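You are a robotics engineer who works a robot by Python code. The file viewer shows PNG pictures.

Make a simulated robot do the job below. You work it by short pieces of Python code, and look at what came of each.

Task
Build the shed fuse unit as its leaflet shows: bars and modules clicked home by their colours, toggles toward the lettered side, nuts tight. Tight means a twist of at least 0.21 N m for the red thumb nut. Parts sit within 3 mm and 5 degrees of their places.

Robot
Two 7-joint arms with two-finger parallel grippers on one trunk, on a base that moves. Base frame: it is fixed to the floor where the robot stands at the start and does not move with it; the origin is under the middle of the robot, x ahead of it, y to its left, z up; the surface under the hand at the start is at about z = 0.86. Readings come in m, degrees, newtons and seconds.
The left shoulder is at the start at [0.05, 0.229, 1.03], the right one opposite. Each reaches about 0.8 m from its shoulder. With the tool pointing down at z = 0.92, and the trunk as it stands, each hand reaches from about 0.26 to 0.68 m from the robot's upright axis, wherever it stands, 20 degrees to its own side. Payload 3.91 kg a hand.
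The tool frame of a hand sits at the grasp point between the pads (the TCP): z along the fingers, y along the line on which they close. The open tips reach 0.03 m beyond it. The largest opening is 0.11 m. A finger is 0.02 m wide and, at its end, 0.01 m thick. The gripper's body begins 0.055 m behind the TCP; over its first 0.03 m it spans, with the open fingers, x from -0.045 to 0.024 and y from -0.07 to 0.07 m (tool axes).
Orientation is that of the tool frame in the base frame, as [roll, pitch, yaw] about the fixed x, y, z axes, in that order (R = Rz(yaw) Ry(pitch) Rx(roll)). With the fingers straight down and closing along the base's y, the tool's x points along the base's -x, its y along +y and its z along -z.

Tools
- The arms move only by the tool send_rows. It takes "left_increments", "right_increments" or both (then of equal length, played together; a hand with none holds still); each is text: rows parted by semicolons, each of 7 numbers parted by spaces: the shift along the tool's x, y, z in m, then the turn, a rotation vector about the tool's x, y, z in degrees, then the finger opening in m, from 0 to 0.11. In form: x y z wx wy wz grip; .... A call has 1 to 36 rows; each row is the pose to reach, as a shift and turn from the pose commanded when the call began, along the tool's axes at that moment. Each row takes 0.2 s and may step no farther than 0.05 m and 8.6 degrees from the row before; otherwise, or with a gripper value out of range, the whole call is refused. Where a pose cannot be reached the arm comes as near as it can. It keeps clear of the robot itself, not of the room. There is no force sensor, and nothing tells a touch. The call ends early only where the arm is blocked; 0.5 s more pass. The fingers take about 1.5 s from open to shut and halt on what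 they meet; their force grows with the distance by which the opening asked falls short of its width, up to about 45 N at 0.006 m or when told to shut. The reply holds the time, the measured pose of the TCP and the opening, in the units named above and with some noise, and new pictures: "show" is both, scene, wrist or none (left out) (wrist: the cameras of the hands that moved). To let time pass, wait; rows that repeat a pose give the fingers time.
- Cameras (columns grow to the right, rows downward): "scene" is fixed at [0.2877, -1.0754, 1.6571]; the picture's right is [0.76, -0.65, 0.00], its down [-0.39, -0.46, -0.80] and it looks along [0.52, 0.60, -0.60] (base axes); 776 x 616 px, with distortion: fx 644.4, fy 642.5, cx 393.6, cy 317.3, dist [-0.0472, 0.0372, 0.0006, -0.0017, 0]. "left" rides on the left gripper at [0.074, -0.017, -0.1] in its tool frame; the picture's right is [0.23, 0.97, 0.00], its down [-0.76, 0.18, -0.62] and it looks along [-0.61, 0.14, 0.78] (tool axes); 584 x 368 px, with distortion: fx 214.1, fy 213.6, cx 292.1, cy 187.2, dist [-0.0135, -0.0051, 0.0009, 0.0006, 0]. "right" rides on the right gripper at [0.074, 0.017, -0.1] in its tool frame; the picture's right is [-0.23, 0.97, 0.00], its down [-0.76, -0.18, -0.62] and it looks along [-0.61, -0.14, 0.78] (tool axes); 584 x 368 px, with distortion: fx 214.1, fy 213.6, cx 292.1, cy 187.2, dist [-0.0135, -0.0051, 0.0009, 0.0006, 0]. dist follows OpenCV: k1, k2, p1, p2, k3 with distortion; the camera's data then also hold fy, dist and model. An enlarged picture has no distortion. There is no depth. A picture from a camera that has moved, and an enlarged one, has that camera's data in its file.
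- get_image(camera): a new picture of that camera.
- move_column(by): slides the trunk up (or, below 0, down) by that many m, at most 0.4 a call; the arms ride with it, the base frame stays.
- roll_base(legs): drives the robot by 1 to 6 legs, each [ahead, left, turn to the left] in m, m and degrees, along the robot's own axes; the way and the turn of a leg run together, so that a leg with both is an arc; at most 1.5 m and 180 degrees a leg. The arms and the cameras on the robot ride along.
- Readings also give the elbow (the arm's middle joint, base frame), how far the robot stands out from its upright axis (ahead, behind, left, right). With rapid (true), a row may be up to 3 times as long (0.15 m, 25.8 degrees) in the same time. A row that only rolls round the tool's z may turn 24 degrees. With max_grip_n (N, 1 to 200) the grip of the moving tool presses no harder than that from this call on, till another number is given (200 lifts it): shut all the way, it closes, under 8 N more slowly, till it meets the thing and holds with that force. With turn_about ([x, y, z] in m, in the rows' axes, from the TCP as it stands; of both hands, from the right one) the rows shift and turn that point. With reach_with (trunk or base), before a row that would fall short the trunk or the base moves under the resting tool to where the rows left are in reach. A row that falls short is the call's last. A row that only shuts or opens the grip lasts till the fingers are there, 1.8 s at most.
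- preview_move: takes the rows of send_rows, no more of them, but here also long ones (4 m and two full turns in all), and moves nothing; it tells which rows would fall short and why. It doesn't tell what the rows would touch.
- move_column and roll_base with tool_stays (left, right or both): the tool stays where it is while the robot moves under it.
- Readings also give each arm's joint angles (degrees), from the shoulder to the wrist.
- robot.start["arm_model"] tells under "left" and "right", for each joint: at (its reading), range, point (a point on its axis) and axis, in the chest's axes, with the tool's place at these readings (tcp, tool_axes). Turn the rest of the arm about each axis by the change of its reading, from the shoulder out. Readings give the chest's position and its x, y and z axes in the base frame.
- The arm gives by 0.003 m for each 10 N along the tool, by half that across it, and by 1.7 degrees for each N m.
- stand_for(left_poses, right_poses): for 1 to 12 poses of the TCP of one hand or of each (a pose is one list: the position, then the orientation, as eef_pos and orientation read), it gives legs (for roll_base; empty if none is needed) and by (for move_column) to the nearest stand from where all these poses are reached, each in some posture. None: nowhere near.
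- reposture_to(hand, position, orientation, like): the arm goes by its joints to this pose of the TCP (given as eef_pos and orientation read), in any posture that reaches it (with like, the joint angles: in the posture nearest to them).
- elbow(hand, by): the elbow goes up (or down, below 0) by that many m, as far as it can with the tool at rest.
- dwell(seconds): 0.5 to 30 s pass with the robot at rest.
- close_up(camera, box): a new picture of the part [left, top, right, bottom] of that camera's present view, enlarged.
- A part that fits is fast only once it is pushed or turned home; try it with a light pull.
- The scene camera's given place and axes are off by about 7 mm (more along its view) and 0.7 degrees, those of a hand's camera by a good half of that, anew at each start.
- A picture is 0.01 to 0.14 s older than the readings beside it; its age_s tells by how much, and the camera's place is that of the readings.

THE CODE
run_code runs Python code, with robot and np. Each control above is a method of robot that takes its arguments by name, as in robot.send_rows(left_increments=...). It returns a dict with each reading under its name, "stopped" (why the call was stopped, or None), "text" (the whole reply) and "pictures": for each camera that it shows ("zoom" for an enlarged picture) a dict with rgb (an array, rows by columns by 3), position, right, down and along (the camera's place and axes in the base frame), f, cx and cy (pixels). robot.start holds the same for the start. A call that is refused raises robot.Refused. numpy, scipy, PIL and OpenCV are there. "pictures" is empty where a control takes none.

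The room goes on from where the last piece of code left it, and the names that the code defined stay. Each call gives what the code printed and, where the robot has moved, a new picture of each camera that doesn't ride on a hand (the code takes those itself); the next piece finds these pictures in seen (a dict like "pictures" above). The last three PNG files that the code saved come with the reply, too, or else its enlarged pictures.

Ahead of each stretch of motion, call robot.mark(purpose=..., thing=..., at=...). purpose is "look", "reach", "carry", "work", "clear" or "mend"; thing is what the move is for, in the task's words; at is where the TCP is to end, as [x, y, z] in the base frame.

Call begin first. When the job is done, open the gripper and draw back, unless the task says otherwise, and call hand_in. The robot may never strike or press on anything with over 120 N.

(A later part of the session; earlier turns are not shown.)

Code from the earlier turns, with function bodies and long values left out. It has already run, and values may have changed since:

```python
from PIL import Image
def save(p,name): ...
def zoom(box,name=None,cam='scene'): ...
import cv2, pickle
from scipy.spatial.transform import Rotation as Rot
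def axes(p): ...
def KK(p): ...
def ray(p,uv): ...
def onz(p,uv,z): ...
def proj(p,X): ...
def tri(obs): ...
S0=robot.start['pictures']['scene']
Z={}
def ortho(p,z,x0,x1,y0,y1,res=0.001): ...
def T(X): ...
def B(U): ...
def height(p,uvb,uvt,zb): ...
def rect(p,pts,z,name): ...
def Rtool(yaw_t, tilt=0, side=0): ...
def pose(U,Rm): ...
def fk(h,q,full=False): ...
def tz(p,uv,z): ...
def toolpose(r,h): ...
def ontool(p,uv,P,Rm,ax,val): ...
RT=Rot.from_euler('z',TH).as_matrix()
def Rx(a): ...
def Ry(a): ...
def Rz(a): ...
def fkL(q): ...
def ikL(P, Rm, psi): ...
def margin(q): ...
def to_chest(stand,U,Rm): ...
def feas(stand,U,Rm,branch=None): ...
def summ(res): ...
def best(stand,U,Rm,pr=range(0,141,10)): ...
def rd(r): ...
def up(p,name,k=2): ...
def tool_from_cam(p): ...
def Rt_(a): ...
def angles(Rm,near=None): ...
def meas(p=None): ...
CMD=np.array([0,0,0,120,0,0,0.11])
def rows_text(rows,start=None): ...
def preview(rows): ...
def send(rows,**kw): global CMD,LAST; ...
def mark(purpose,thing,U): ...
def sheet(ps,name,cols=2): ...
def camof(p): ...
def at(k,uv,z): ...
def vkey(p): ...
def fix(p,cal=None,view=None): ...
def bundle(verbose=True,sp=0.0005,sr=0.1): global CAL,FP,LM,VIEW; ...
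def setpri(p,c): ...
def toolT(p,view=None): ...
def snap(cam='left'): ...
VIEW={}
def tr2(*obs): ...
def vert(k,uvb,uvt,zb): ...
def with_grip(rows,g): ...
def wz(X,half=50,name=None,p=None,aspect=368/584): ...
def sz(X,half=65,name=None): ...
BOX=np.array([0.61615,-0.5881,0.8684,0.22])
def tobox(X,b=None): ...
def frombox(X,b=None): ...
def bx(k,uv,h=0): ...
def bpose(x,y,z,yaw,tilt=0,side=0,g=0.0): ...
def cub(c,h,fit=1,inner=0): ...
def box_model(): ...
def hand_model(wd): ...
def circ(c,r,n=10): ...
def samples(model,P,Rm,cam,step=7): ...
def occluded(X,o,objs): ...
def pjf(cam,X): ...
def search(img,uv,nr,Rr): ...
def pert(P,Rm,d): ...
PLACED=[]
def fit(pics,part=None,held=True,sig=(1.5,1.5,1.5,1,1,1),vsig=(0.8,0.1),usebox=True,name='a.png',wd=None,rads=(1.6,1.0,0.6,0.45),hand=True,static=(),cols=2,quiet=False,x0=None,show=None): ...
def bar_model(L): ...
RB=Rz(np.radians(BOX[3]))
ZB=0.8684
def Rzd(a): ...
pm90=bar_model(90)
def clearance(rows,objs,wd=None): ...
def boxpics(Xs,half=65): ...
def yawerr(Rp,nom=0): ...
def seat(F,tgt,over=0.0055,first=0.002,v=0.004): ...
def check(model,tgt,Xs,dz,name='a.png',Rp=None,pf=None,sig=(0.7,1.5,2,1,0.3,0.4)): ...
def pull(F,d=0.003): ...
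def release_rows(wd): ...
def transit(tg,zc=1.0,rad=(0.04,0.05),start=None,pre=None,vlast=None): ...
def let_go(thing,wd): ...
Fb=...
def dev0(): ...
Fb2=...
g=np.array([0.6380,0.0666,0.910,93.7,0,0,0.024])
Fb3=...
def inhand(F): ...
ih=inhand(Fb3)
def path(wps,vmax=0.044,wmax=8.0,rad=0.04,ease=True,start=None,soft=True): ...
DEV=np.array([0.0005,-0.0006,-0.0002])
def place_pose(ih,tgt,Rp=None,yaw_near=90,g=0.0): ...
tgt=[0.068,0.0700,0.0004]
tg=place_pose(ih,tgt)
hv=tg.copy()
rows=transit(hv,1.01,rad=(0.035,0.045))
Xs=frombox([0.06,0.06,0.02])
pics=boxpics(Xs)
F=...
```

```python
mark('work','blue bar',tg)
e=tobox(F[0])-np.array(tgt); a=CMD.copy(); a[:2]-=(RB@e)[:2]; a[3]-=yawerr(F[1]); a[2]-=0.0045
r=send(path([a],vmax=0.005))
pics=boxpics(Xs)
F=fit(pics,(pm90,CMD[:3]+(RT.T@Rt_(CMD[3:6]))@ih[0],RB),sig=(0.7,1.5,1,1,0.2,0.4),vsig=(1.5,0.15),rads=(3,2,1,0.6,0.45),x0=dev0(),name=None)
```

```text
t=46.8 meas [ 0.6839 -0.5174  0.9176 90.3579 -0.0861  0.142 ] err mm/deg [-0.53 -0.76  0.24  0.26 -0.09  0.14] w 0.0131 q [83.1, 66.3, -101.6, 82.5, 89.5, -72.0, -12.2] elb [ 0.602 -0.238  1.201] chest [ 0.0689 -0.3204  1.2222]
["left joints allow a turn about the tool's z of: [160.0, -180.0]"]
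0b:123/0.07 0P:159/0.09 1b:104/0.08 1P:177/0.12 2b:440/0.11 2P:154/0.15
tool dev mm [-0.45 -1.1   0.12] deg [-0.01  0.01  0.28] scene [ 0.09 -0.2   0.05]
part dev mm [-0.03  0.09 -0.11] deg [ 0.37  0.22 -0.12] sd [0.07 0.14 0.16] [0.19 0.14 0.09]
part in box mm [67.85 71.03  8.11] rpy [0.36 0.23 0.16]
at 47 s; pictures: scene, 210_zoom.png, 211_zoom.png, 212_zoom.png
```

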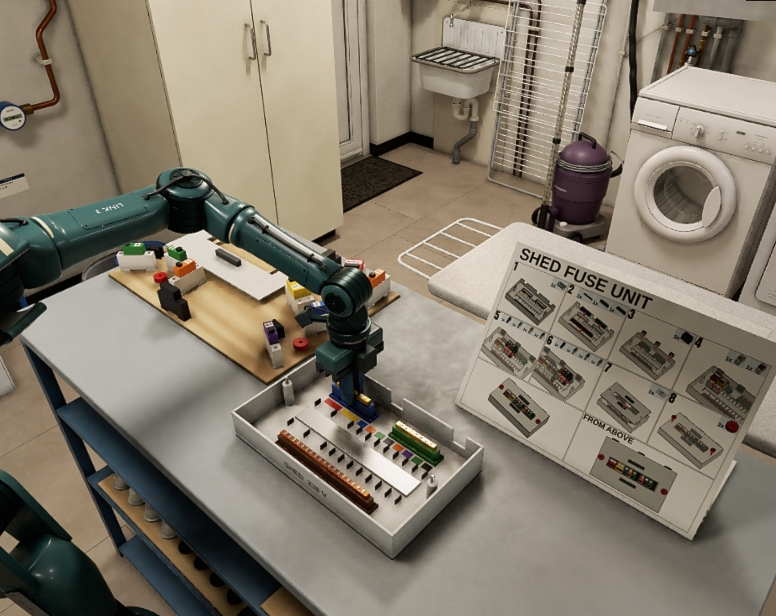

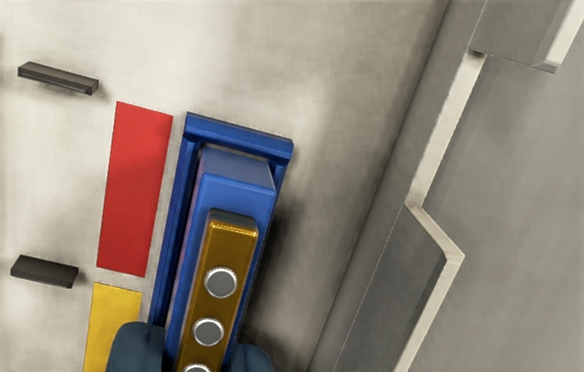

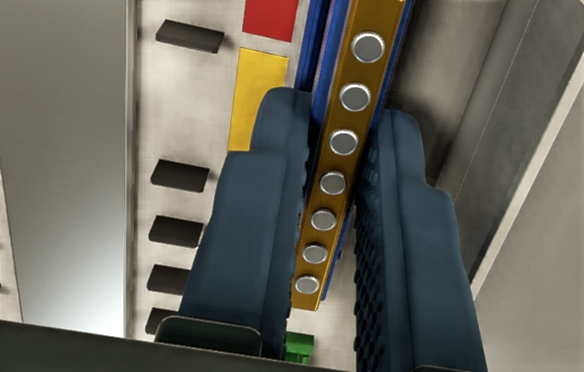

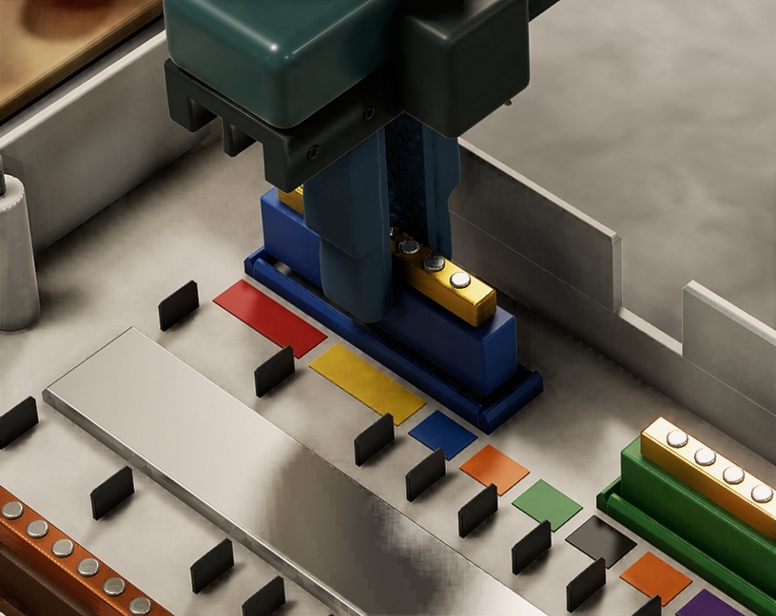

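```python
r=seat(F,tgt,first=0.0008); F1=check(pm90,tgt,Xs,0.005,None)
if tobox(F1[0])[2]<0.0016:
    r=pull(F1); F2=check(pm90,tgt,Xs,-0.003)
```

```text
t=48.4 meas [ 0.6816 -0.5165  0.9101 89.8127 -0.0766  0.2222] err mm/deg [-3.    1.13  6.01 -0.12 -0.08  0.22] w 0.0131 q [85.1, 65.6, -105.4, 81.6, 91.1, -70.1, -13.2] elb [ 0.605 -0.248  1.199] chest [ 0.0675 -0.3209  1.2192]
["left joints allow a turn about the tool's z of: [160.0, -180.0]"]
0b:121/0.05 0P:148/0.09 1b:104/0.06 1P:178/0.09 2b:440/0.11 2P:117/0.18
tool dev mm [-0.66 -0.62  5.73] deg [-0.07 -0.08  0.06] scene [ 0.08 -0.2   0.05]
part dev mm [-0.17  0.31 -0.04] deg [ 0.22  0.3  -0.21] sd [0.09 0.19 0.14] [0.27 0.19 0.11]
part in box mm [67.83 70.31  0.36] rpy [ 0.22  0.3  -0.21]
t=49.5 meas [ 0.6846 -0.5165  0.9134 90.0053  0.0945  0.2035] err mm/deg [-0.05  1.13  0.57  0.07  0.09  0.2 ] w 0.0131 q [85.4, 65.8, -105.0, 82.0, 91.0, -70.9, -12.8] elb [ 0.601 -0.248  1.203] chest [ 0.0693 -0.3206  1.219 ]
["left joints allow a turn about the tool's z of: [160.0, -180.0]"]
0b:126/0.06 0P:159/0.10 1b:105/0.05 1P:177/0.12 2b:440/0.11 2P:130/0.17
tool dev mm [-0.42 -1.29  0.51] deg [-0.07 -0.05  0.18] scene [ 0.08 -0.21  0.07]
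part dev mm [ 0.04 -0.38  3.34] deg [ 0.23  0.35 -0.09] sd [0.09 0.14 0.13] [0.21 0.19 0.1 ]
part in box mm [68.04 69.62  3.74] rpy [ 0.23  0.35 -0.09]
at 49 s; pictures: scene, a.png
```

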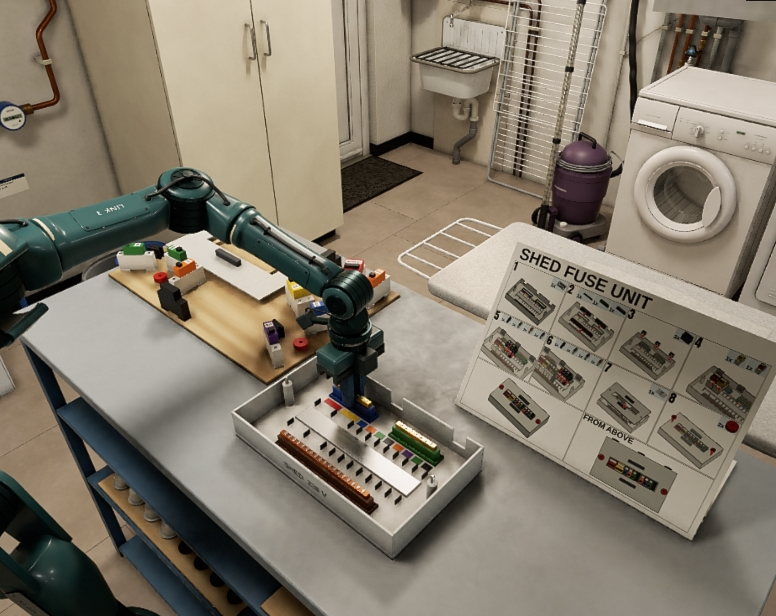

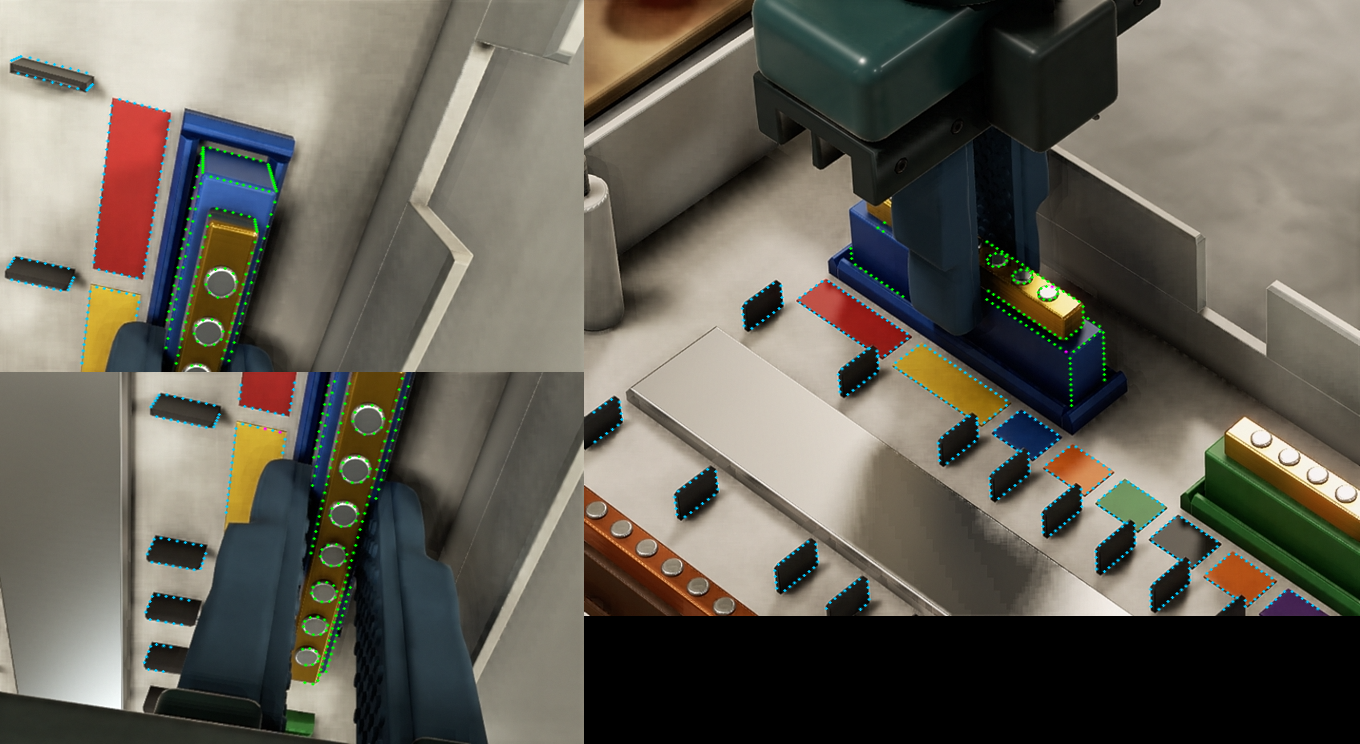

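```python
def redo(F2,tgt,over=0.0075,lift=0.012):
    e=tobox(F2[0])-np.array(tgt); a=CMD.copy(); a[:2]-=(RB@e)[:2]; a[2]+=lift-e[2]; b=a.copy(); b[2]=CMD[2]-e[2]-over
    return send(np.vstack([path([a],vmax=0.006),path([b],vmax=0.005,start=a)]))
mark('mend','blue bar',tg)
r=redo(F2,tgt); F1=check(pm90,tgt,Xs,0.007,None)
if tobox(F1[0])[2]<0.0016:
    mark('work','blue bar',tg)
    r=pull(F1); F2=check(pm90,tgt,Xs,-0.003)
```

```text
t=51.7 meas [ 0.6835 -0.516   0.9101 89.8874 -0.0107  0.1162] err mm/deg [-1.12  1.28  8.07 -0.05 -0.01  0.12] w 0.0131 q [84.4, 65.6, -104.5, 81.5, 90.7, -70.4, -13.1] elb [ 0.605 -0.248  1.203] chest [ 0.0668 -0.3207  1.2186]
["left joints allow a turn about the tool's z of: [160.0, -180.0]"]
0b:121/0.05 0P:149/0.10 1b:104/0.06 1P:177/0.10 2b:440/0.11 2P:117/0.18
tool dev mm [-0.61 -1.04  7.76] deg [-0.06 -0.08  0.05] scene [ 0.08 -0.19  0.05]
part dev mm [-0.18  0.25 -0.05] deg [ 0.14  0.3  -0.22] sd [0.09 0.19 0.14] [0.27 0.19 0.11]
part in box mm [67.82 70.25  0.35] rpy [ 0.14  0.3  -0.22]
t=52.6 meas [ 0.6835 -0.516   0.9101 89.8616  0.025   0.1699] err mm/deg [-1.06  1.21 -2.66 -0.08  0.02  0.17] w 0.0131 q [84.5, 65.9, -104.3, 82.1, 90.5, -70.7, -12.8] elb [ 0.602 -0.245  1.202] chest [ 0.0694 -0.3216  1.219 ]
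["left joints allow a turn about the tool's z of: [160.0, -180.0]"]
0b:122/0.06 0P:149/0.09 1b:103/0.07 1P:178/0.10 2b:440/0.11 2P:117/0.18
tool dev mm [-0.6  -1.04 -2.96] deg [-0.05 -0.07  0.03] scene [ 0.08 -0.19  0.04]
part dev mm [-0.18  0.3  -0.  ] deg [ 0.22  0.31 -0.22] sd [0.09 0.19 0.14] [0.27 0.19 0.11]
part in box mm [67.82 70.3   0.4 ] rpy [ 0.22  0.31 -0.22]
at 53 s; pictures: scene, a.png
```

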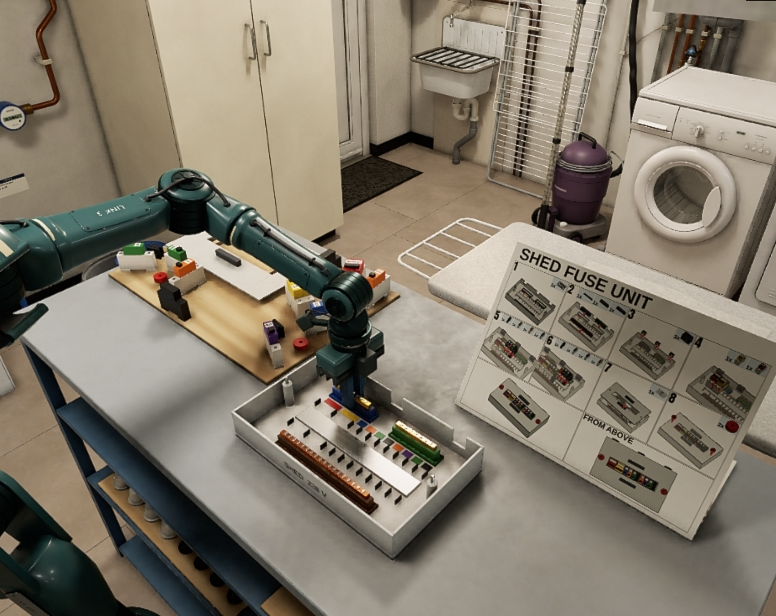

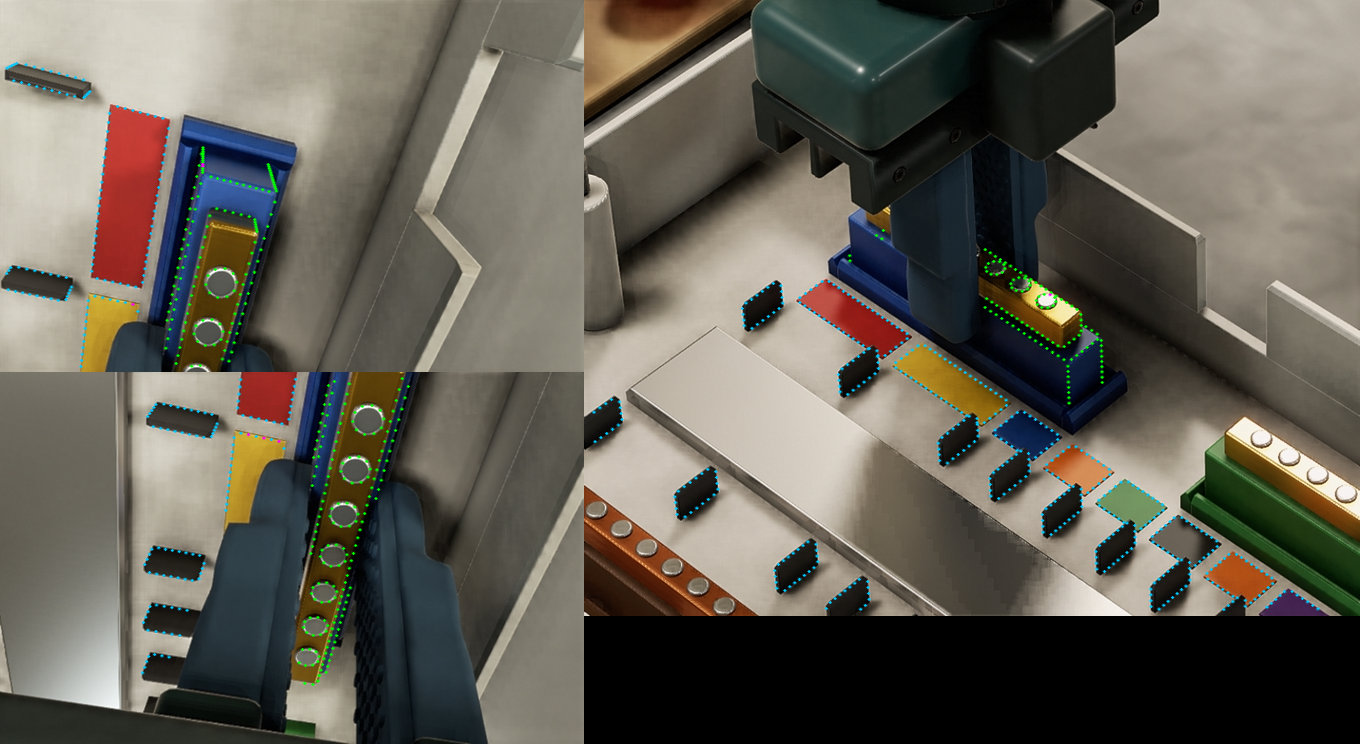

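```python
PLACED.append((pm90,frombox([0.068,0.0702,0.0004]),RB))
def crop(p,box,k=4,gam=0.55):
    a=p['rgb'][box[1]:box[3],box[0]:box[2]]; a=(255*(a/255.)**gam).astype(np.uint8)
    q={kk:p[kk] for kk in p if kk!='rgb'}; q['rgb']=np.array(Image.fromarray(a).resize((a.shape[1]*k,a.shape[0]*k),Image.BICUBIC))
    q['f']=p['f']*k; q['cx']=(p['cx']-box[0]+0.5)*k-0.5; q['cy']=(p['cy']-box[1]+0.5)*k-0.5; return q
Z['gA']=crop(Z['tl'],(255,110,400,235)); Z['gB']=crop(Z['tr'],(410,360,555,500)); Z['gC']=crop(Z['s4'],(620,370,765,510)); Z['gD']=crop(Z['w6c'],(190,0,480,200),2)
save(Z['gA'],'a.png'); save(Z['gB'],'b.png'); sheet([Z['gC'],Z['gD']],'c.png')
```

```text
at 53 s; pictures: a.png, b.png, c.png
```

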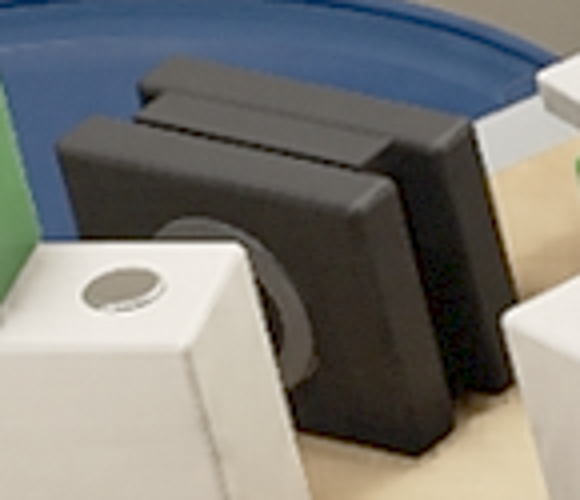

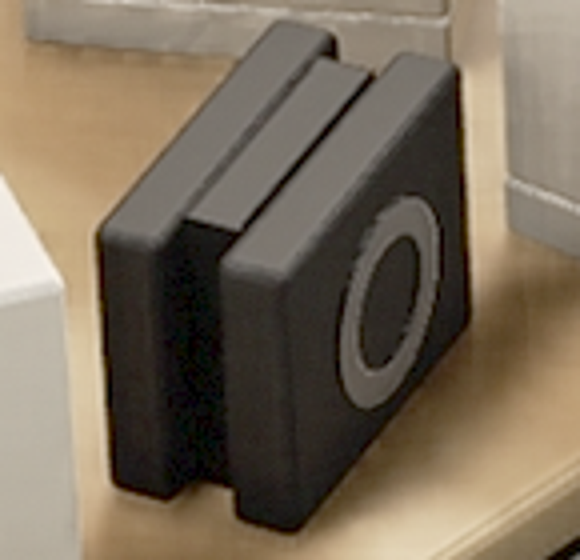

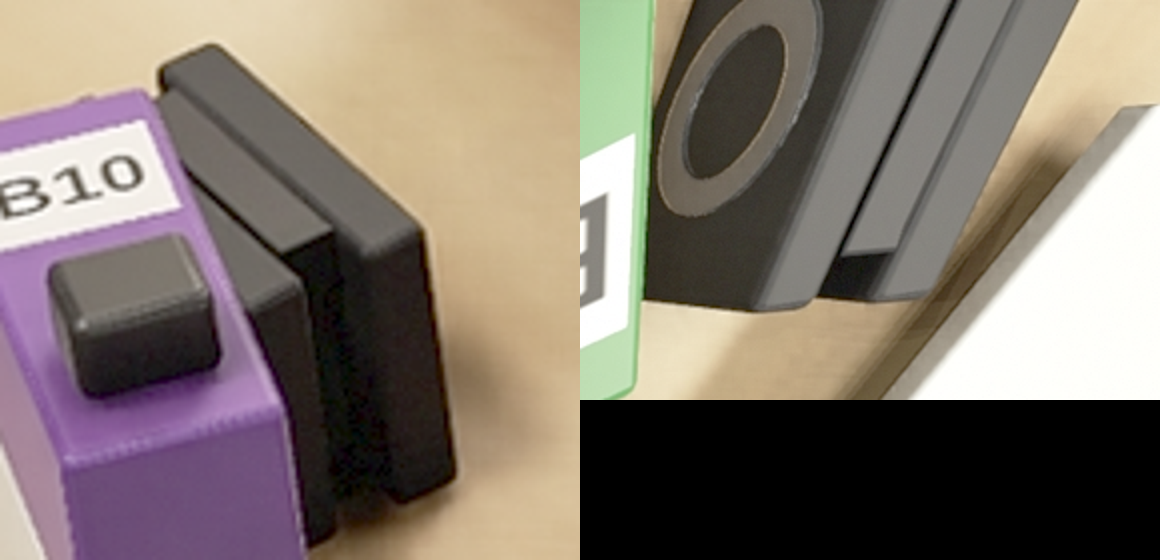

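```python
print(vert('gB',(297,534),(283,281),ZB),vert('gB',(116,490),(99,240),ZB),vert('gC',(455,478),(425,230),ZB),vert('gA',(418,457),(358,212),ZB))
zg=ZB+0.0282
def show(k,pts):
    P=np.array([at(k,uv,zg) for uv in pts]); return P
P=show('gB',[(97,235),(281,16),(462,62),(281,278)]); c3=P.mean(0); d=(P[1]-P[0]+P[2]-P[3])/2; a3=np.degrees(np.arctan2(d[1],d[0])); print('g3',c3,a3,np.linalg.norm(d),np.linalg.norm(P[3]-P[0]),np.linalg.norm(P[2]-P[1]))
Wb=show('gB',[(187,220),(322,58),(371,70),(240,226)]); print('web',Wb.mean(0),np.linalg.norm(Wb[1]-Wb[0]),np.linalg.norm(Wb[2]-Wb[3]),np.linalg.norm(Wb[3]-Wb[0]),np.linalg.norm(Wb[2]-Wb[1]))
print('flange',np.linalg.norm(at('gB',(97,235),zg)-at('gB',(158,243),zg)),np.linalg.norm(at('gB',(221,263),zg)-at('gB',(281,278),zg)))
P=show('gA',[(55,145),(175,54),(472,119),(358,211)]); c1=P.mean(0); d=(P[0]-P[3]+P[1]-P[2])/2; a1=np.degrees(np.arctan2(d[1],d[0])); print('g1',c1,a1,np.linalg.norm(d),np.linalg.norm(P[1]-P[0]))
P=show('gC',[(216,41),(425,227),(282,252),(333,232)]); d=P[0]-P[1]; a2=np.degrees(np.arctan2(d[1],d[0])); c2=(P[0]+P[1])/2+0.008*np.array([-np.sin(np.radians(a2)),np.cos(np.radians(a2)),0]); print('g2',c2,a2,np.linalg.norm(d))
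print('g1 by wrist',at('gD',(262,255),zg),at('gD',(317,251),zg),'scene',at('gA',(358,165),zg),at('gA',(392,139),zg))
Z['n1']=sz(frombox([0.103,-0.13,0.035]),65); Z['n1c']=crop(Z['n1'],(300,220,480,390),3,0.8); save(Z['n1c'],'a.png')
snap(); Z['n2']=zoom([345,20,445,130],'b.png','left')
```

```text
(array([ 0.8591, -0.3426,  0.8684]), np.float64(0.0261)) (array([ 0.8534, -0.327 ,  0.8684]), np.float64(0.0258)) (array([ 0.7309, -0.2806,  0.8684]), np.float64(0.026)) (array([0.7273, 0.1633, 0.8684]), np.float64(0.0259))
g3 [ 0.8703 -0.3313  0.8966] 18.112286116022133 0.033519589258506136 0.01658882583891608 0.01685177172112733
web [ 0.8706 -0.3309  0.8966] 0.02495749580407302 0.024053441518704286 0.00449230788574028 0.004524068520069038
flange 0.00520803844001795 0.005453608226862185
g1 [0.7279 0.1782 0.8966] 110.83828050186727 0.03309110066509028 0.01726407554838283
g2 [ 0.7243 -0.2653  0.8966] 81.32272255810908 0.03287914352005887
g1 by wrist [0.7298 0.1685 0.8966] [0.7347 0.1703 0.8966] scene [0.7304 0.1667 0.8966] [0.7349 0.1684 0.8966]
at 53 s; pictures: a.png, b.png
```

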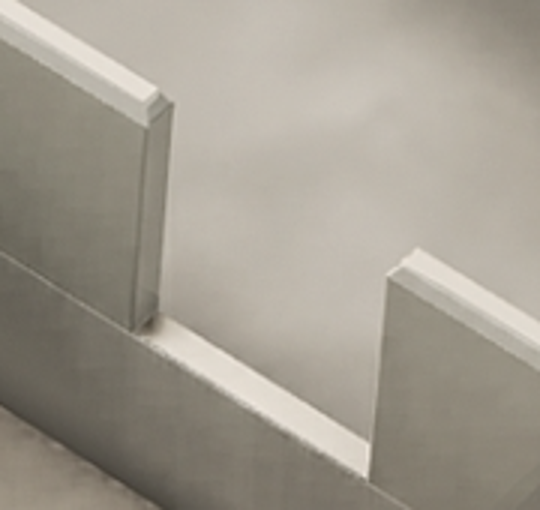

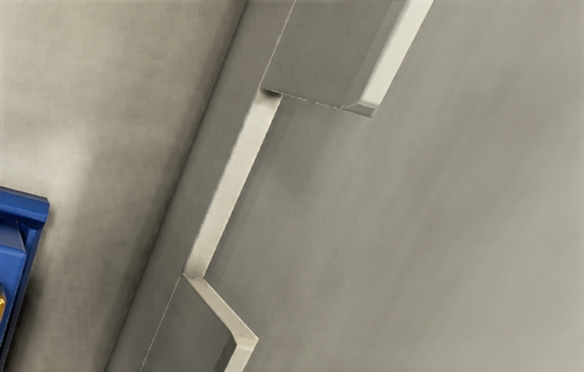

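```python
VIEW[vkey(Z['n2'])]=np.r_[F2[2]-CMD[:3],Rot.from_matrix(F2[3]@(RT.T@Rt_(CMD[3:6])).T).as_rotvec()]
for o in [(('n2',(185,274)),('b1',(676,171))),(('n2',(262,89)),('b1',(619,137)))]:
    X,e=tr2(*o); print(tobox(X)*1000,e)
for h in (0.0215,0.022):
    print(h,[bx('n2',uv,h).tolist() for uv in [(262,89),(281,95),(185,274),(204,277)]])
    print('   right',[bx('n1c',uv,h).tolist() for uv in [(133,333),(158,314),(369,478)]],'mid',[bx('c2',uv,h).tolist() for uv in [(653,203),(665,193),(754,261)]])
print('web tri',tr2(('gD',(262,255)),('gA',(358,165))),tr2(('gD',(317,251)),('gA',(392,139))))
def grom_model():
    return dict(C=[cub((s*5.6,0,13),(2.8,16.8,12.8),1,0.3) for s in (-1,1)]+[cub((0,0,13),(2.3,12.3,13),0.6,0.3)],F=[])
gm=grom_model(); GP={}
for nm,c,a,k,fn in [('g1',c1,a1,'tl','a.png'),('g2',c2,a2,'s4','b.png'),('g3',c3,a3,'tr','c.png')]:
    c=at_=onz(dict(position=fix(S0)['position'],**{kk:fix(S0)[kk] for kk in('right','down','along','f','fy','cx','cy','dist')}),proj(fix(S0),c)[0],ZB+0.026); c[2]=ZB
    GP[nm]=fit([Z[k]],(gm,c,Rzd(a-90)),held=False,sig=(1,1,0.01,0.01,0.01,1.5),usebox=False,hand=False,name=None,rads=(1,0.6,0.45))
```

```text
[101.0016 117.413   20.2   ] [0.19 0.19]
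[100.6003 143.1148  20.1   ] [0.38 0.38]
0.0215 [[100.5, 142.9, 21.5], [103.4, 142.9, 21.5], [100.7, 117.6, 21.5], [103.9, 117.8, 21.5]]
   right [[99.8, -118.1, 21.5], [103.1, -118.4, 21.5], [100.1, -143.9, 21.5]] mid [[99.7, 11.8, 21.5], [103.3, 11.9, 21.5], [100.8, -13.4, 21.5]]
0.022 [[100.3, 142.9, 22.0], [103.2, 142.9, 22.0], [100.5, 117.7, 22.0], [103.7, 117.9, 22.0]]
   right [[99.4, -118.3, 22.0], [102.7, -118.6, 22.0], [99.8, -144.2, 22.0]] mid [[99.3, 11.5, 22.0], [102.9, 11.6, 22.0], [100.4, -13.8, 22.0]]
web tri (array([0.7312, 0.1688, 0.8952]), array([0.2, 0.2])) (array([0.7359, 0.1706, 0.8952]), array([0.05, 0.05]))
0P:137/0.19
tool dev mm [0. 0. 0.] deg [0. 0. 0.] scene [ 0. -0. -0.]
part dev mm [0.12 0.35 0.  ] deg [ 0.    0.   -0.62] sd [0.18 0.22 0.01] [0.01 0.01 0.57]
part [0.7296 0.1823 0.8684] rpy [ 0.    0.   20.22]
0P:149/0.18
tool dev mm [0. 0. 0.] deg [0. 0. 0.] scene [ 0. -0. -0.]
part dev mm [-0.44  0.14  0.  ] deg [-0.    0.   -0.71] sd [0.1  0.24 0.01] [0.01 0.01 0.42]
part [ 0.7256 -0.2627  0.8684] rpy [-0.    0.   -9.39]
0P:173/0.16
tool dev mm [0. 0. 0.] deg [0. 0. 0.] scene [ 0.  0. -0.]
part dev mm [-0.02 -0.28  0.  ] deg [-0.   -0.   -0.19] sd [0.1  0.21 0.01] [0.01 0.01 0.37]
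part [ 0.8721 -0.3291  0.8684] rpy [ -0.    -0.   -72.08]
at 53 s; pictures: none, as the robot has not moved
```

```python
def mod_model(wide=False,blank=False):
    hw=18.8 if wide else 8.8
    C=[cub((0,0,24.9),(39.8,hw,18.9),1,0.5),cub((0,0,54.8),(22.3,hw,11.0),1,0.5)]+[cub((s*29.1,0,3.1),(10.7,hw,2.9),0.7,0) for s in (-1,1)]
    F=[]
    if not blank:
        C.append(cub((-12,0,69.3),(4.5,hw-3.5,3.5),0))
        for s in (-1,1):
            for y in ((-10,10) if wide else (0,)): F.append(circ((s*31.5,y,44.2),3.2))
    return dict(C=C,F=F)
mn,mw,mb=mod_model(),mod_model(True),mod_model(False,True)
tops={'blue':('tr',[(219,389),(356,358),(370,386),(233,418)],mn,153.5),'orange2':('tr',[(562,232),(642,174),(681,189),(602,250)],mn,5),'red':('tr',[(442,116),(549,122),(526,190),(418,183)],mw,34),
'yellow':('tr',[(73,246),(179,222),(225,283),(117,313)],mw,248),'black2':('tr',[(255,104),(338,53),(375,68),(291,121)],mb,4),'purple':('tm',[(436,315),(489,303),(525,383),(469,396)],mn,64),
'green1':('tl',[(108,141),(122,117),(251,117),(238,143)],mn,-48),'green2':('tl',[(399,148),(439,130),(522,167),(482,187)],mn,96),'orange1':('tl',[(441,272),(545,217),(582,234),(477,291)],mn,5),'black1':('tl',[(355,386),(398,364),(485,414),(442,438)],mb,92)}
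TRAY={}
for n,(k,pts,m,a) in tops.items():
    c=np.mean([at(k,uv,ZB+0.066) for uv in pts],0); c[2]=ZB; TRAY[n]=(m,c,Rzd(a))
for n in GP: TRAY[n]=(gm,GP[n][0],GP[n][1])
def nofit(o): return (dict(C=[dict(c,fit=0) for c in o[0]['C']],F=[]),o[1],o[2])
for it in range(2):
  for n,(k,pts,m,a) in tops.items():
    Fm=fit([Z[k]],TRAY[n],held=False,sig=(1,1,0.01,0.01,0.01,1.5),usebox=False,hand=False,name=None,rads=(2,1,0.6,0.45),static=[nofit(TRAY[o]) for o in TRAY if o!=n],quiet=True)
    TRAY[n]=(m,Fm[0],Fm[1])
def yawof(Rm): return np.degrees(np.arctan2(Rm[1,0],Rm[0,0]))
for n in TRAY: print(n,TRAY[n][1],round(yawof(TRAY[n][2]),1))
def overlay(p,objs,name=None,occ=()):
    cam=fix(p); im=p['rgb'].copy()
    for m,P,Rm in objs:
        mm=dict(C=[dict(c,fit=1,inner=1) for c in m['C']],F=m['F']); pts,_,_=samples(mm,P,Rm,cam,5); X=pts@Rm.T+P
        ok=((X-cam['position'])@cam['along']>0.02)&~occluded(X,cam['position'],list(objs)+list(occ))
        for q in pjf(cam,X[ok]):
            if abs(q).max()<3000: cv2.circle(im,(int(round(q[0]*8)),int(round(q[1]*8))),6,(0,255,0),-1,cv2.LINE_AA,3)
    if name: Image.fromarray(im).save(name)
    return im
overlay(Z['tl'],TRAY.values(),'a.png'); overlay(Z['tr'],TRAY.values(),'b.png'); sheet([overlay(Z[k],TRAY.values()) for k in ('w6d','w3d','w1c','w6c')],'c.png')
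```

```text
blue [ 0.7984 -0.3222  0.8684] 153.8
orange2 [ 0.9419 -0.3294  0.8684] 7.4
red [ 0.9369 -0.2685  0.8684] 34.2
yellow [ 0.8152 -0.234   0.8684] -112.0
black2 [ 0.9286 -0.1931  0.8684] 5.0
purple [ 0.6805 -0.3091  0.8684] 64.0
green1 [0.6712 0.1603 0.8684] -47.8
green2 [0.7255 0.0697 0.8684] 96.2
orange1 [0.7017 0.0043 0.8684] 6.1
black1 [ 0.6327 -0.0491  0.8684] 93.0
g1 [0.7296 0.1823 0.8684] 20.2
g2 [ 0.7256 -0.2627  0.8684] -9.4
g3 [ 0.8721 -0.3291  0.8684] -72.1
at 53 s; pictures: a.png, b.png, c.png
```

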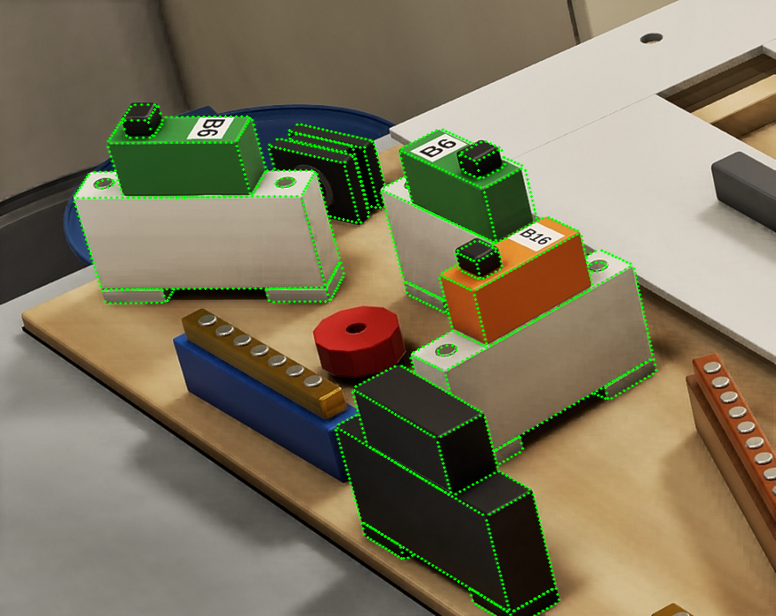

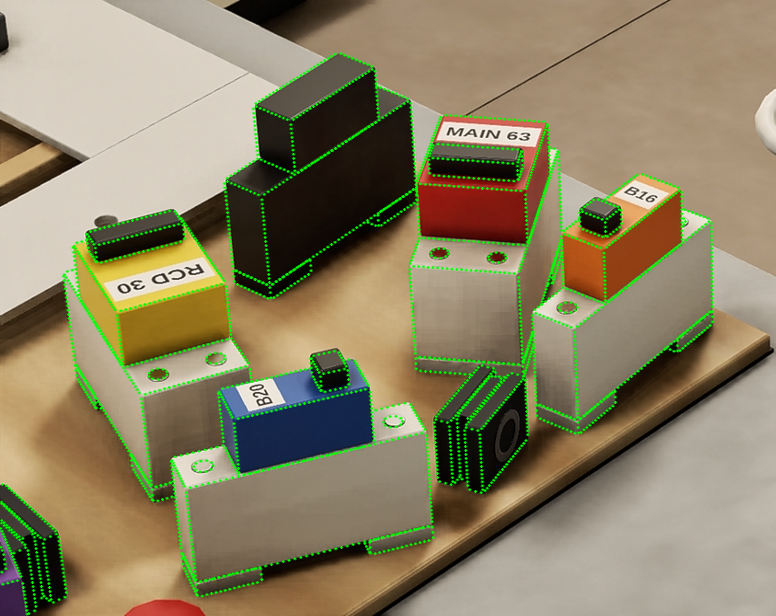

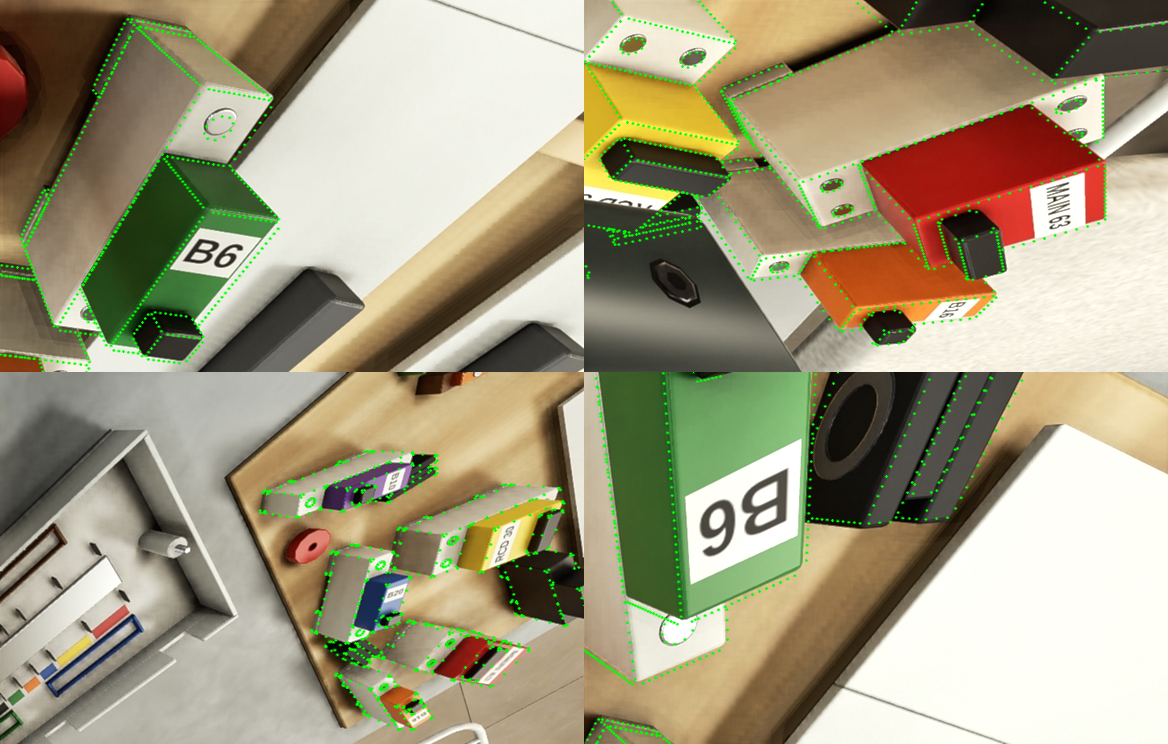

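```python
def cover_model():
    C=[cub((s*64.2,0,1.5),(40.4,122.3,1.5),1,0) for s in (-1,1)]+[cub((0,s*148.5,1.5),(104.6,26.2,1.5),1,0) for s in (-1,1)]+[cub((s*50,0,10),(6,40,7),1,0.3) for s in (-1,1)]
    return dict(C=C,F=[circ((0,s*158.1,3),4.3) for s in (-1,1)])
cc=(LM['ch1']+LM['ch2'])/2; cc[2]=0.8808
TRAY['cover']=(cover_model(),cc,Rzd(0.89))
nutm=dict(C=[cub((0,0,8),(14.5,14.5,8),0)],F=[])
for n in ('nut1','nut2'): TRAY[n]=(nutm,np.r_[LM[n][:2],ZB],np.eye(3))
print('leaflet',at('b2',(552,80),0.861),at(S0,(694,541),0.861),tr2((S0,(517,242)),('w1',(475,236))))
LEAF=(dict(C=[cub((60,-215,150),(60,215,150),0)],F=[]),np.r_[at('b2',(552,80),0.861)[:2],0.86],np.eye(3))
def hand_true(wd):
    y=wd*500; C=[]
    for s in (-1,1):
        C.append(cub((0,s*(y+5),15.5),(10,5,14.5),0)); C.append(cub((0,s*(y+7.5),-22),(10.3,7.5,23.5),0)); C.append(cub((0,s*(y+10),-50),(13,12,7),0))
    C.append(cub((0,0,-100),(24.5,72,45),0)); C.append(cub((-33,0,-85),(12,18,27),0)); C.append(cub((80,-17,-108),(20,30,20),0))
    return dict(C=C,F=[])
def surf(m,stp=0.004):
    out=[]
    for c in m['C']:
        for ax in range(3):
            i,j=[k for k in range(3) if k!=ax]; n=int(min(25,2*c['h'][ax]/stp))+2
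            for si in (-1,1):
                for sj in (-1,1):
                    p=np.tile(c['c'],(n,1)); p[:,i]+=si*c['h'][i]; p[:,j]+=sj*c['h'][j]; p[:,ax]+=np.linspace(-1,1,n)*c['h'][ax]; out.append(p)
    return np.vstack(out)
def sdist(X,o):
    m,P,Rm=o; Xl=(X-P)@Rm; d=9
    for c in m['C']:
        q=np.abs(Xl-c['c'])-c['h']; d=min(d,(np.linalg.norm(np.maximum(q,0),axis=1)+np.minimum(q.max(1),0)).min())
    return d
def gap(a,b): return min(sdist(surf(a[0])@a[2].T+a[1],b),sdist(surf(b[0])@b[2].T+b[1],a))
def clear_rows(rows,skip=(),held=None,wd=None,sub=2,thr=0.012,start=None):
    rows=np.vstack([CMD if start is None else start,rows]); obs={n:o for n,o in TRAY.items() if n not in skip}
    obs['box']=(box_model(),BOX[:3],RB); obs['leaf']=LEAF
    for i,o in enumerate(PLACED):
        if 'p%d'%i not in skip: obs['p%d'%i]=o
    res={}
    for i in range(len(rows)-1):
        for t in np.arange(1,sub+1)/sub:
            r=rows[i]+(rows[i+1]-rows[i])*t; Rm=RT.T@Rt_(r[3:6]); H=[('hand',(hand_true(wd if wd is not None else r[6]),r[:3],Rm))]
            if held is not None: H.append(('part',(held[0],r[:3]+Rm@held[1][0],Rm@held[1][1])))
            for n,o in obs.items():
                if n not in('box','cover','leaf') and np.linalg.norm(o[1][:2]-r[:2])>0.22: continue
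                for hn,h in H:
                    d=gap(h,o)
                    if d<res.get((hn,n),(thr,))[0]: res[(hn,n)]=(round(float(d),4),i)
    return res
def grasp_pose(o,tip,yaw,tilt=0,side=0,g=0.03):
    Rm=RT.T@Rt_((yaw,tilt,side)); P=o[1]+o[2]@(np.array(tip)/1000)-0.03*Rm[:,2]
    return np.r_[P,yaw,tilt,side,g]
def ih_of(gp,o):
    Rm=RT.T@Rt_(gp[3:6]); return (o[1]-gp[:3])@Rm,Rm.T@o[2]
G={'g2':grasp_pose(TRAY['g2'],(0,2,13.5),80.6,0,0,0.027),'g3':grasp_pose(TRAY['g3'],(0,2.5,13.5),197.9,-22,0,0.028),'g1':grasp_pose(TRAY['g1'],(0,2.5,13.5),110.2,25,0,0.027)}
NOTCH={'g1':[0.1026,0.1302,0.020],'g2':[0.1026,0.0002,0.020],'g3':[0.1026,-0.130,0.020]}
for n,gp in G.items():
    s=gp.copy(); s[2]+=0.08; print(n,gp,clear_rows(path([gp],start=s),start=s))
    ih=ih_of(gp,TRAY[n]); Rp=RB if n!='g3' else RB@Rzd(180); pp=place_pose(ih,NOTCH[n],Rp,90,0.027); s=pp.copy(); s[2]+=0.08
    print('  place',pp,clear_rows(path([pp],start=s),start=s))
    for q in (gp,pp): print('   ',preview(np.array([q])))
overlay(Z['cv'],[TRAY['cover']],'a.png')
```

```text
leaflet [ 0.8101 -0.6419  0.861 ] [ 0.8171 -1.0651  0.861 ] (array([ 0.9605, -0.6374,  1.1123]), array([8.04, 8.04]))
g2 [ 0.7259 -0.2607  0.9119 80.6     0.      0.      0.027 ] {('hand', 'purple'): (0.0055, 4), ('hand', 'g2'): (0.0051, 4)}
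  place [ 0.7182 -0.5849  0.9321 90.2112  0.     -0.      0.027 ] {('hand', 'box'): (0.0112, 4)}
    every row is in reach
    every row is in reach
g3 [  0.8638  -0.3318   0.9097 197.9    -22.       0.       0.028 ] {('hand', 'g3'): (0.0056, 4), ('hand', 'blue'): (0.0103, 4)}
  place [  0.7187  -0.7084   0.9299  90.1985 -22.      -0.0002   0.027 ] {('hand', 'box'): (0.0111, 3), ('hand', 'p1'): (0.0117, 4)}
    every row is in reach
    every row is in reach
g1 [  0.7331   0.1727   0.9091 110.2     25.       0.       0.027 ] {('hand', 'g1'): (0.0051, 4), ('hand', 'cover'): (0.0055, 4)}
  place [ 0.7178 -0.4671  0.9293 90.2009 25.     -0.      0.027 ] {('hand', 'box'): (0.0111, 4)}
    every row is in reach
    every row is in reach
at 53 s; pictures: scene, a.png
```

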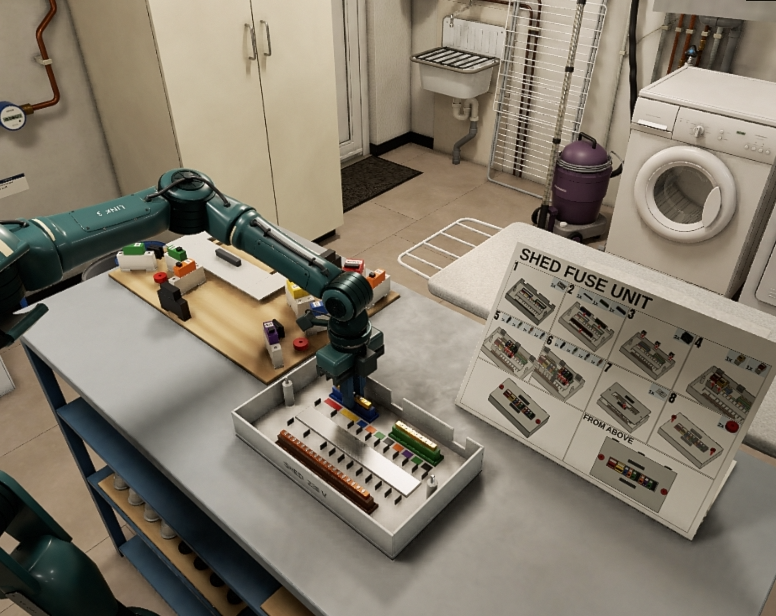

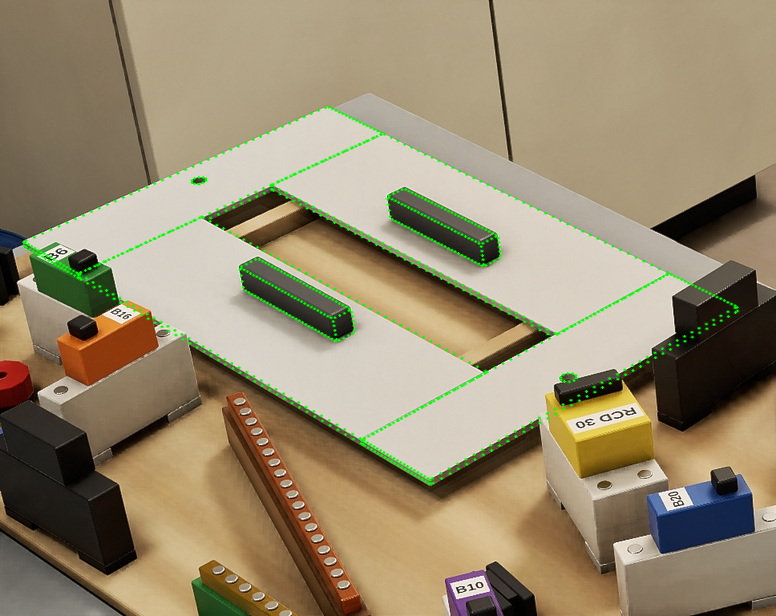

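```python
def transit(tg,zc=1.0,rad=(0.035,0.035),start=None,gmid=None):
    s=CMD.copy() if start is None else np.array(start); tg=np.array(tg,float)
    u1=s.copy(); u1[2]=max(zc,s[2]); u2=tg.copy(); u2[2]=zc
    if gmid is not None: u2[6]=gmid
    return path([u1,u2,tg],rad=list(rad),start=s)
def traypics(X):
    w=snap(); return [zoom([205,70,395,190],None,'left'),zoom([190,120,380,240],None,'left'),sz(X)]
def fit_held(n,name='a.png',sig=(1,1,0.3,0.3,0.3,1.5),pf=None):
    o=TRAY[n]; pics=(pf or traypics)(o[1]+[0,0,0.025])
    st_=[TRAY[k] if not k.startswith('nut') else nofit(TRAY[k]) for k in TRAY if k!=n and np.linalg.norm(TRAY[k][1][:2]-o[1][:2])<0.25]
    F=fit(pics,o,held=False,sig=sig,vsig=(1.0,0.12),usebox=False,rads=(2.5,1.5,1,0.6,0.45),x0=dev0()*0.7,static=st_,name=name)
    ih=inhand(F); ih0=ih_of(CMD,o); print('in hand',(ih[0]*1000).round(2),'nominal',(ih0[0]*1000).round(2),'rot',np.degrees(Rot.from_matrix(ih[1]@ih0[1].T).as_rotvec()).round(2))
    return ih
r=let_go('blue bar',0.026)
n='g2'; gp=G[n]; mark('reach','grommet',gp)
rows=transit(gp,1.005); print(len(rows),preview(rows),clear_rows(rows))
r=send(with_grip(rows,0.0))
ih=fit_held(n)
```

```text
t=53.6 meas [ 0.6859 -0.517   0.9132 89.8332  0.0201  0.2354] err mm/deg [ 1.29  0.25  0.43 -0.1   0.02  0.24] w 0.026 q [84.7, 65.8, -104.1, 81.7, 90.7, -71.0, -13.2] elb [ 0.604 -0.243  1.2  ] chest [ 0.0691 -0.3215  1.2193]
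["left joints allow a turn about the tool's z of: [160.0, -180.0]"]
13 every row is in reach {('hand', 'box'): (0.0061, 0), ('hand', 'p2'): (0.0055, 0), ('hand', 'purple'): (0.0055, 12), ('hand', 'g2'): (0.0051, 12)}
t=57.0 meas [ 0.7247 -0.2592  0.9112 80.4094  0.0151  0.1209] err mm/deg [-1.2   1.52 -0.66 -0.19  0.02  0.12] w 0.0168 q [91.5, 103.8, -112.8, 93.0, 88.6, -68.7, -49.1] elb [ 0.532 -0.053  1.21 ] chest [ 0.0691 -0.3214  1.22  ]
["left joints allow a turn about the tool's z of: [120.0, -220.0]"]
0b:57/0.08 0b:60/0.08 0P:200/0.14 1b:44/0.26 1b:41/0.06 1b:100/0.08 1P:203/0.13 2b:263/0.20 2b:168/0.19 2b:78/0.27 2b:288/0.15 2P:96/0.18
tool dev mm [-0.73 -0.32  1.31] deg [-0.16 -0.07 -0.06] scene [ 0. -0.  0.]
part dev mm [-0.81 -1.07  0.58] deg [ 0.03  0.24 -0.41] sd [0.08 0.13 0.16] [0.26 0.18 0.18]
part [ 0.7246 -0.2636  0.869 ] rpy [ 0.03  0.24 -9.8 ]
in hand [-2.52 -0.21 44.24] nominal [-2.   0.  43.5] rot [0.33 0.18 0.35]
at 57 s; pictures: scene, a.png
```

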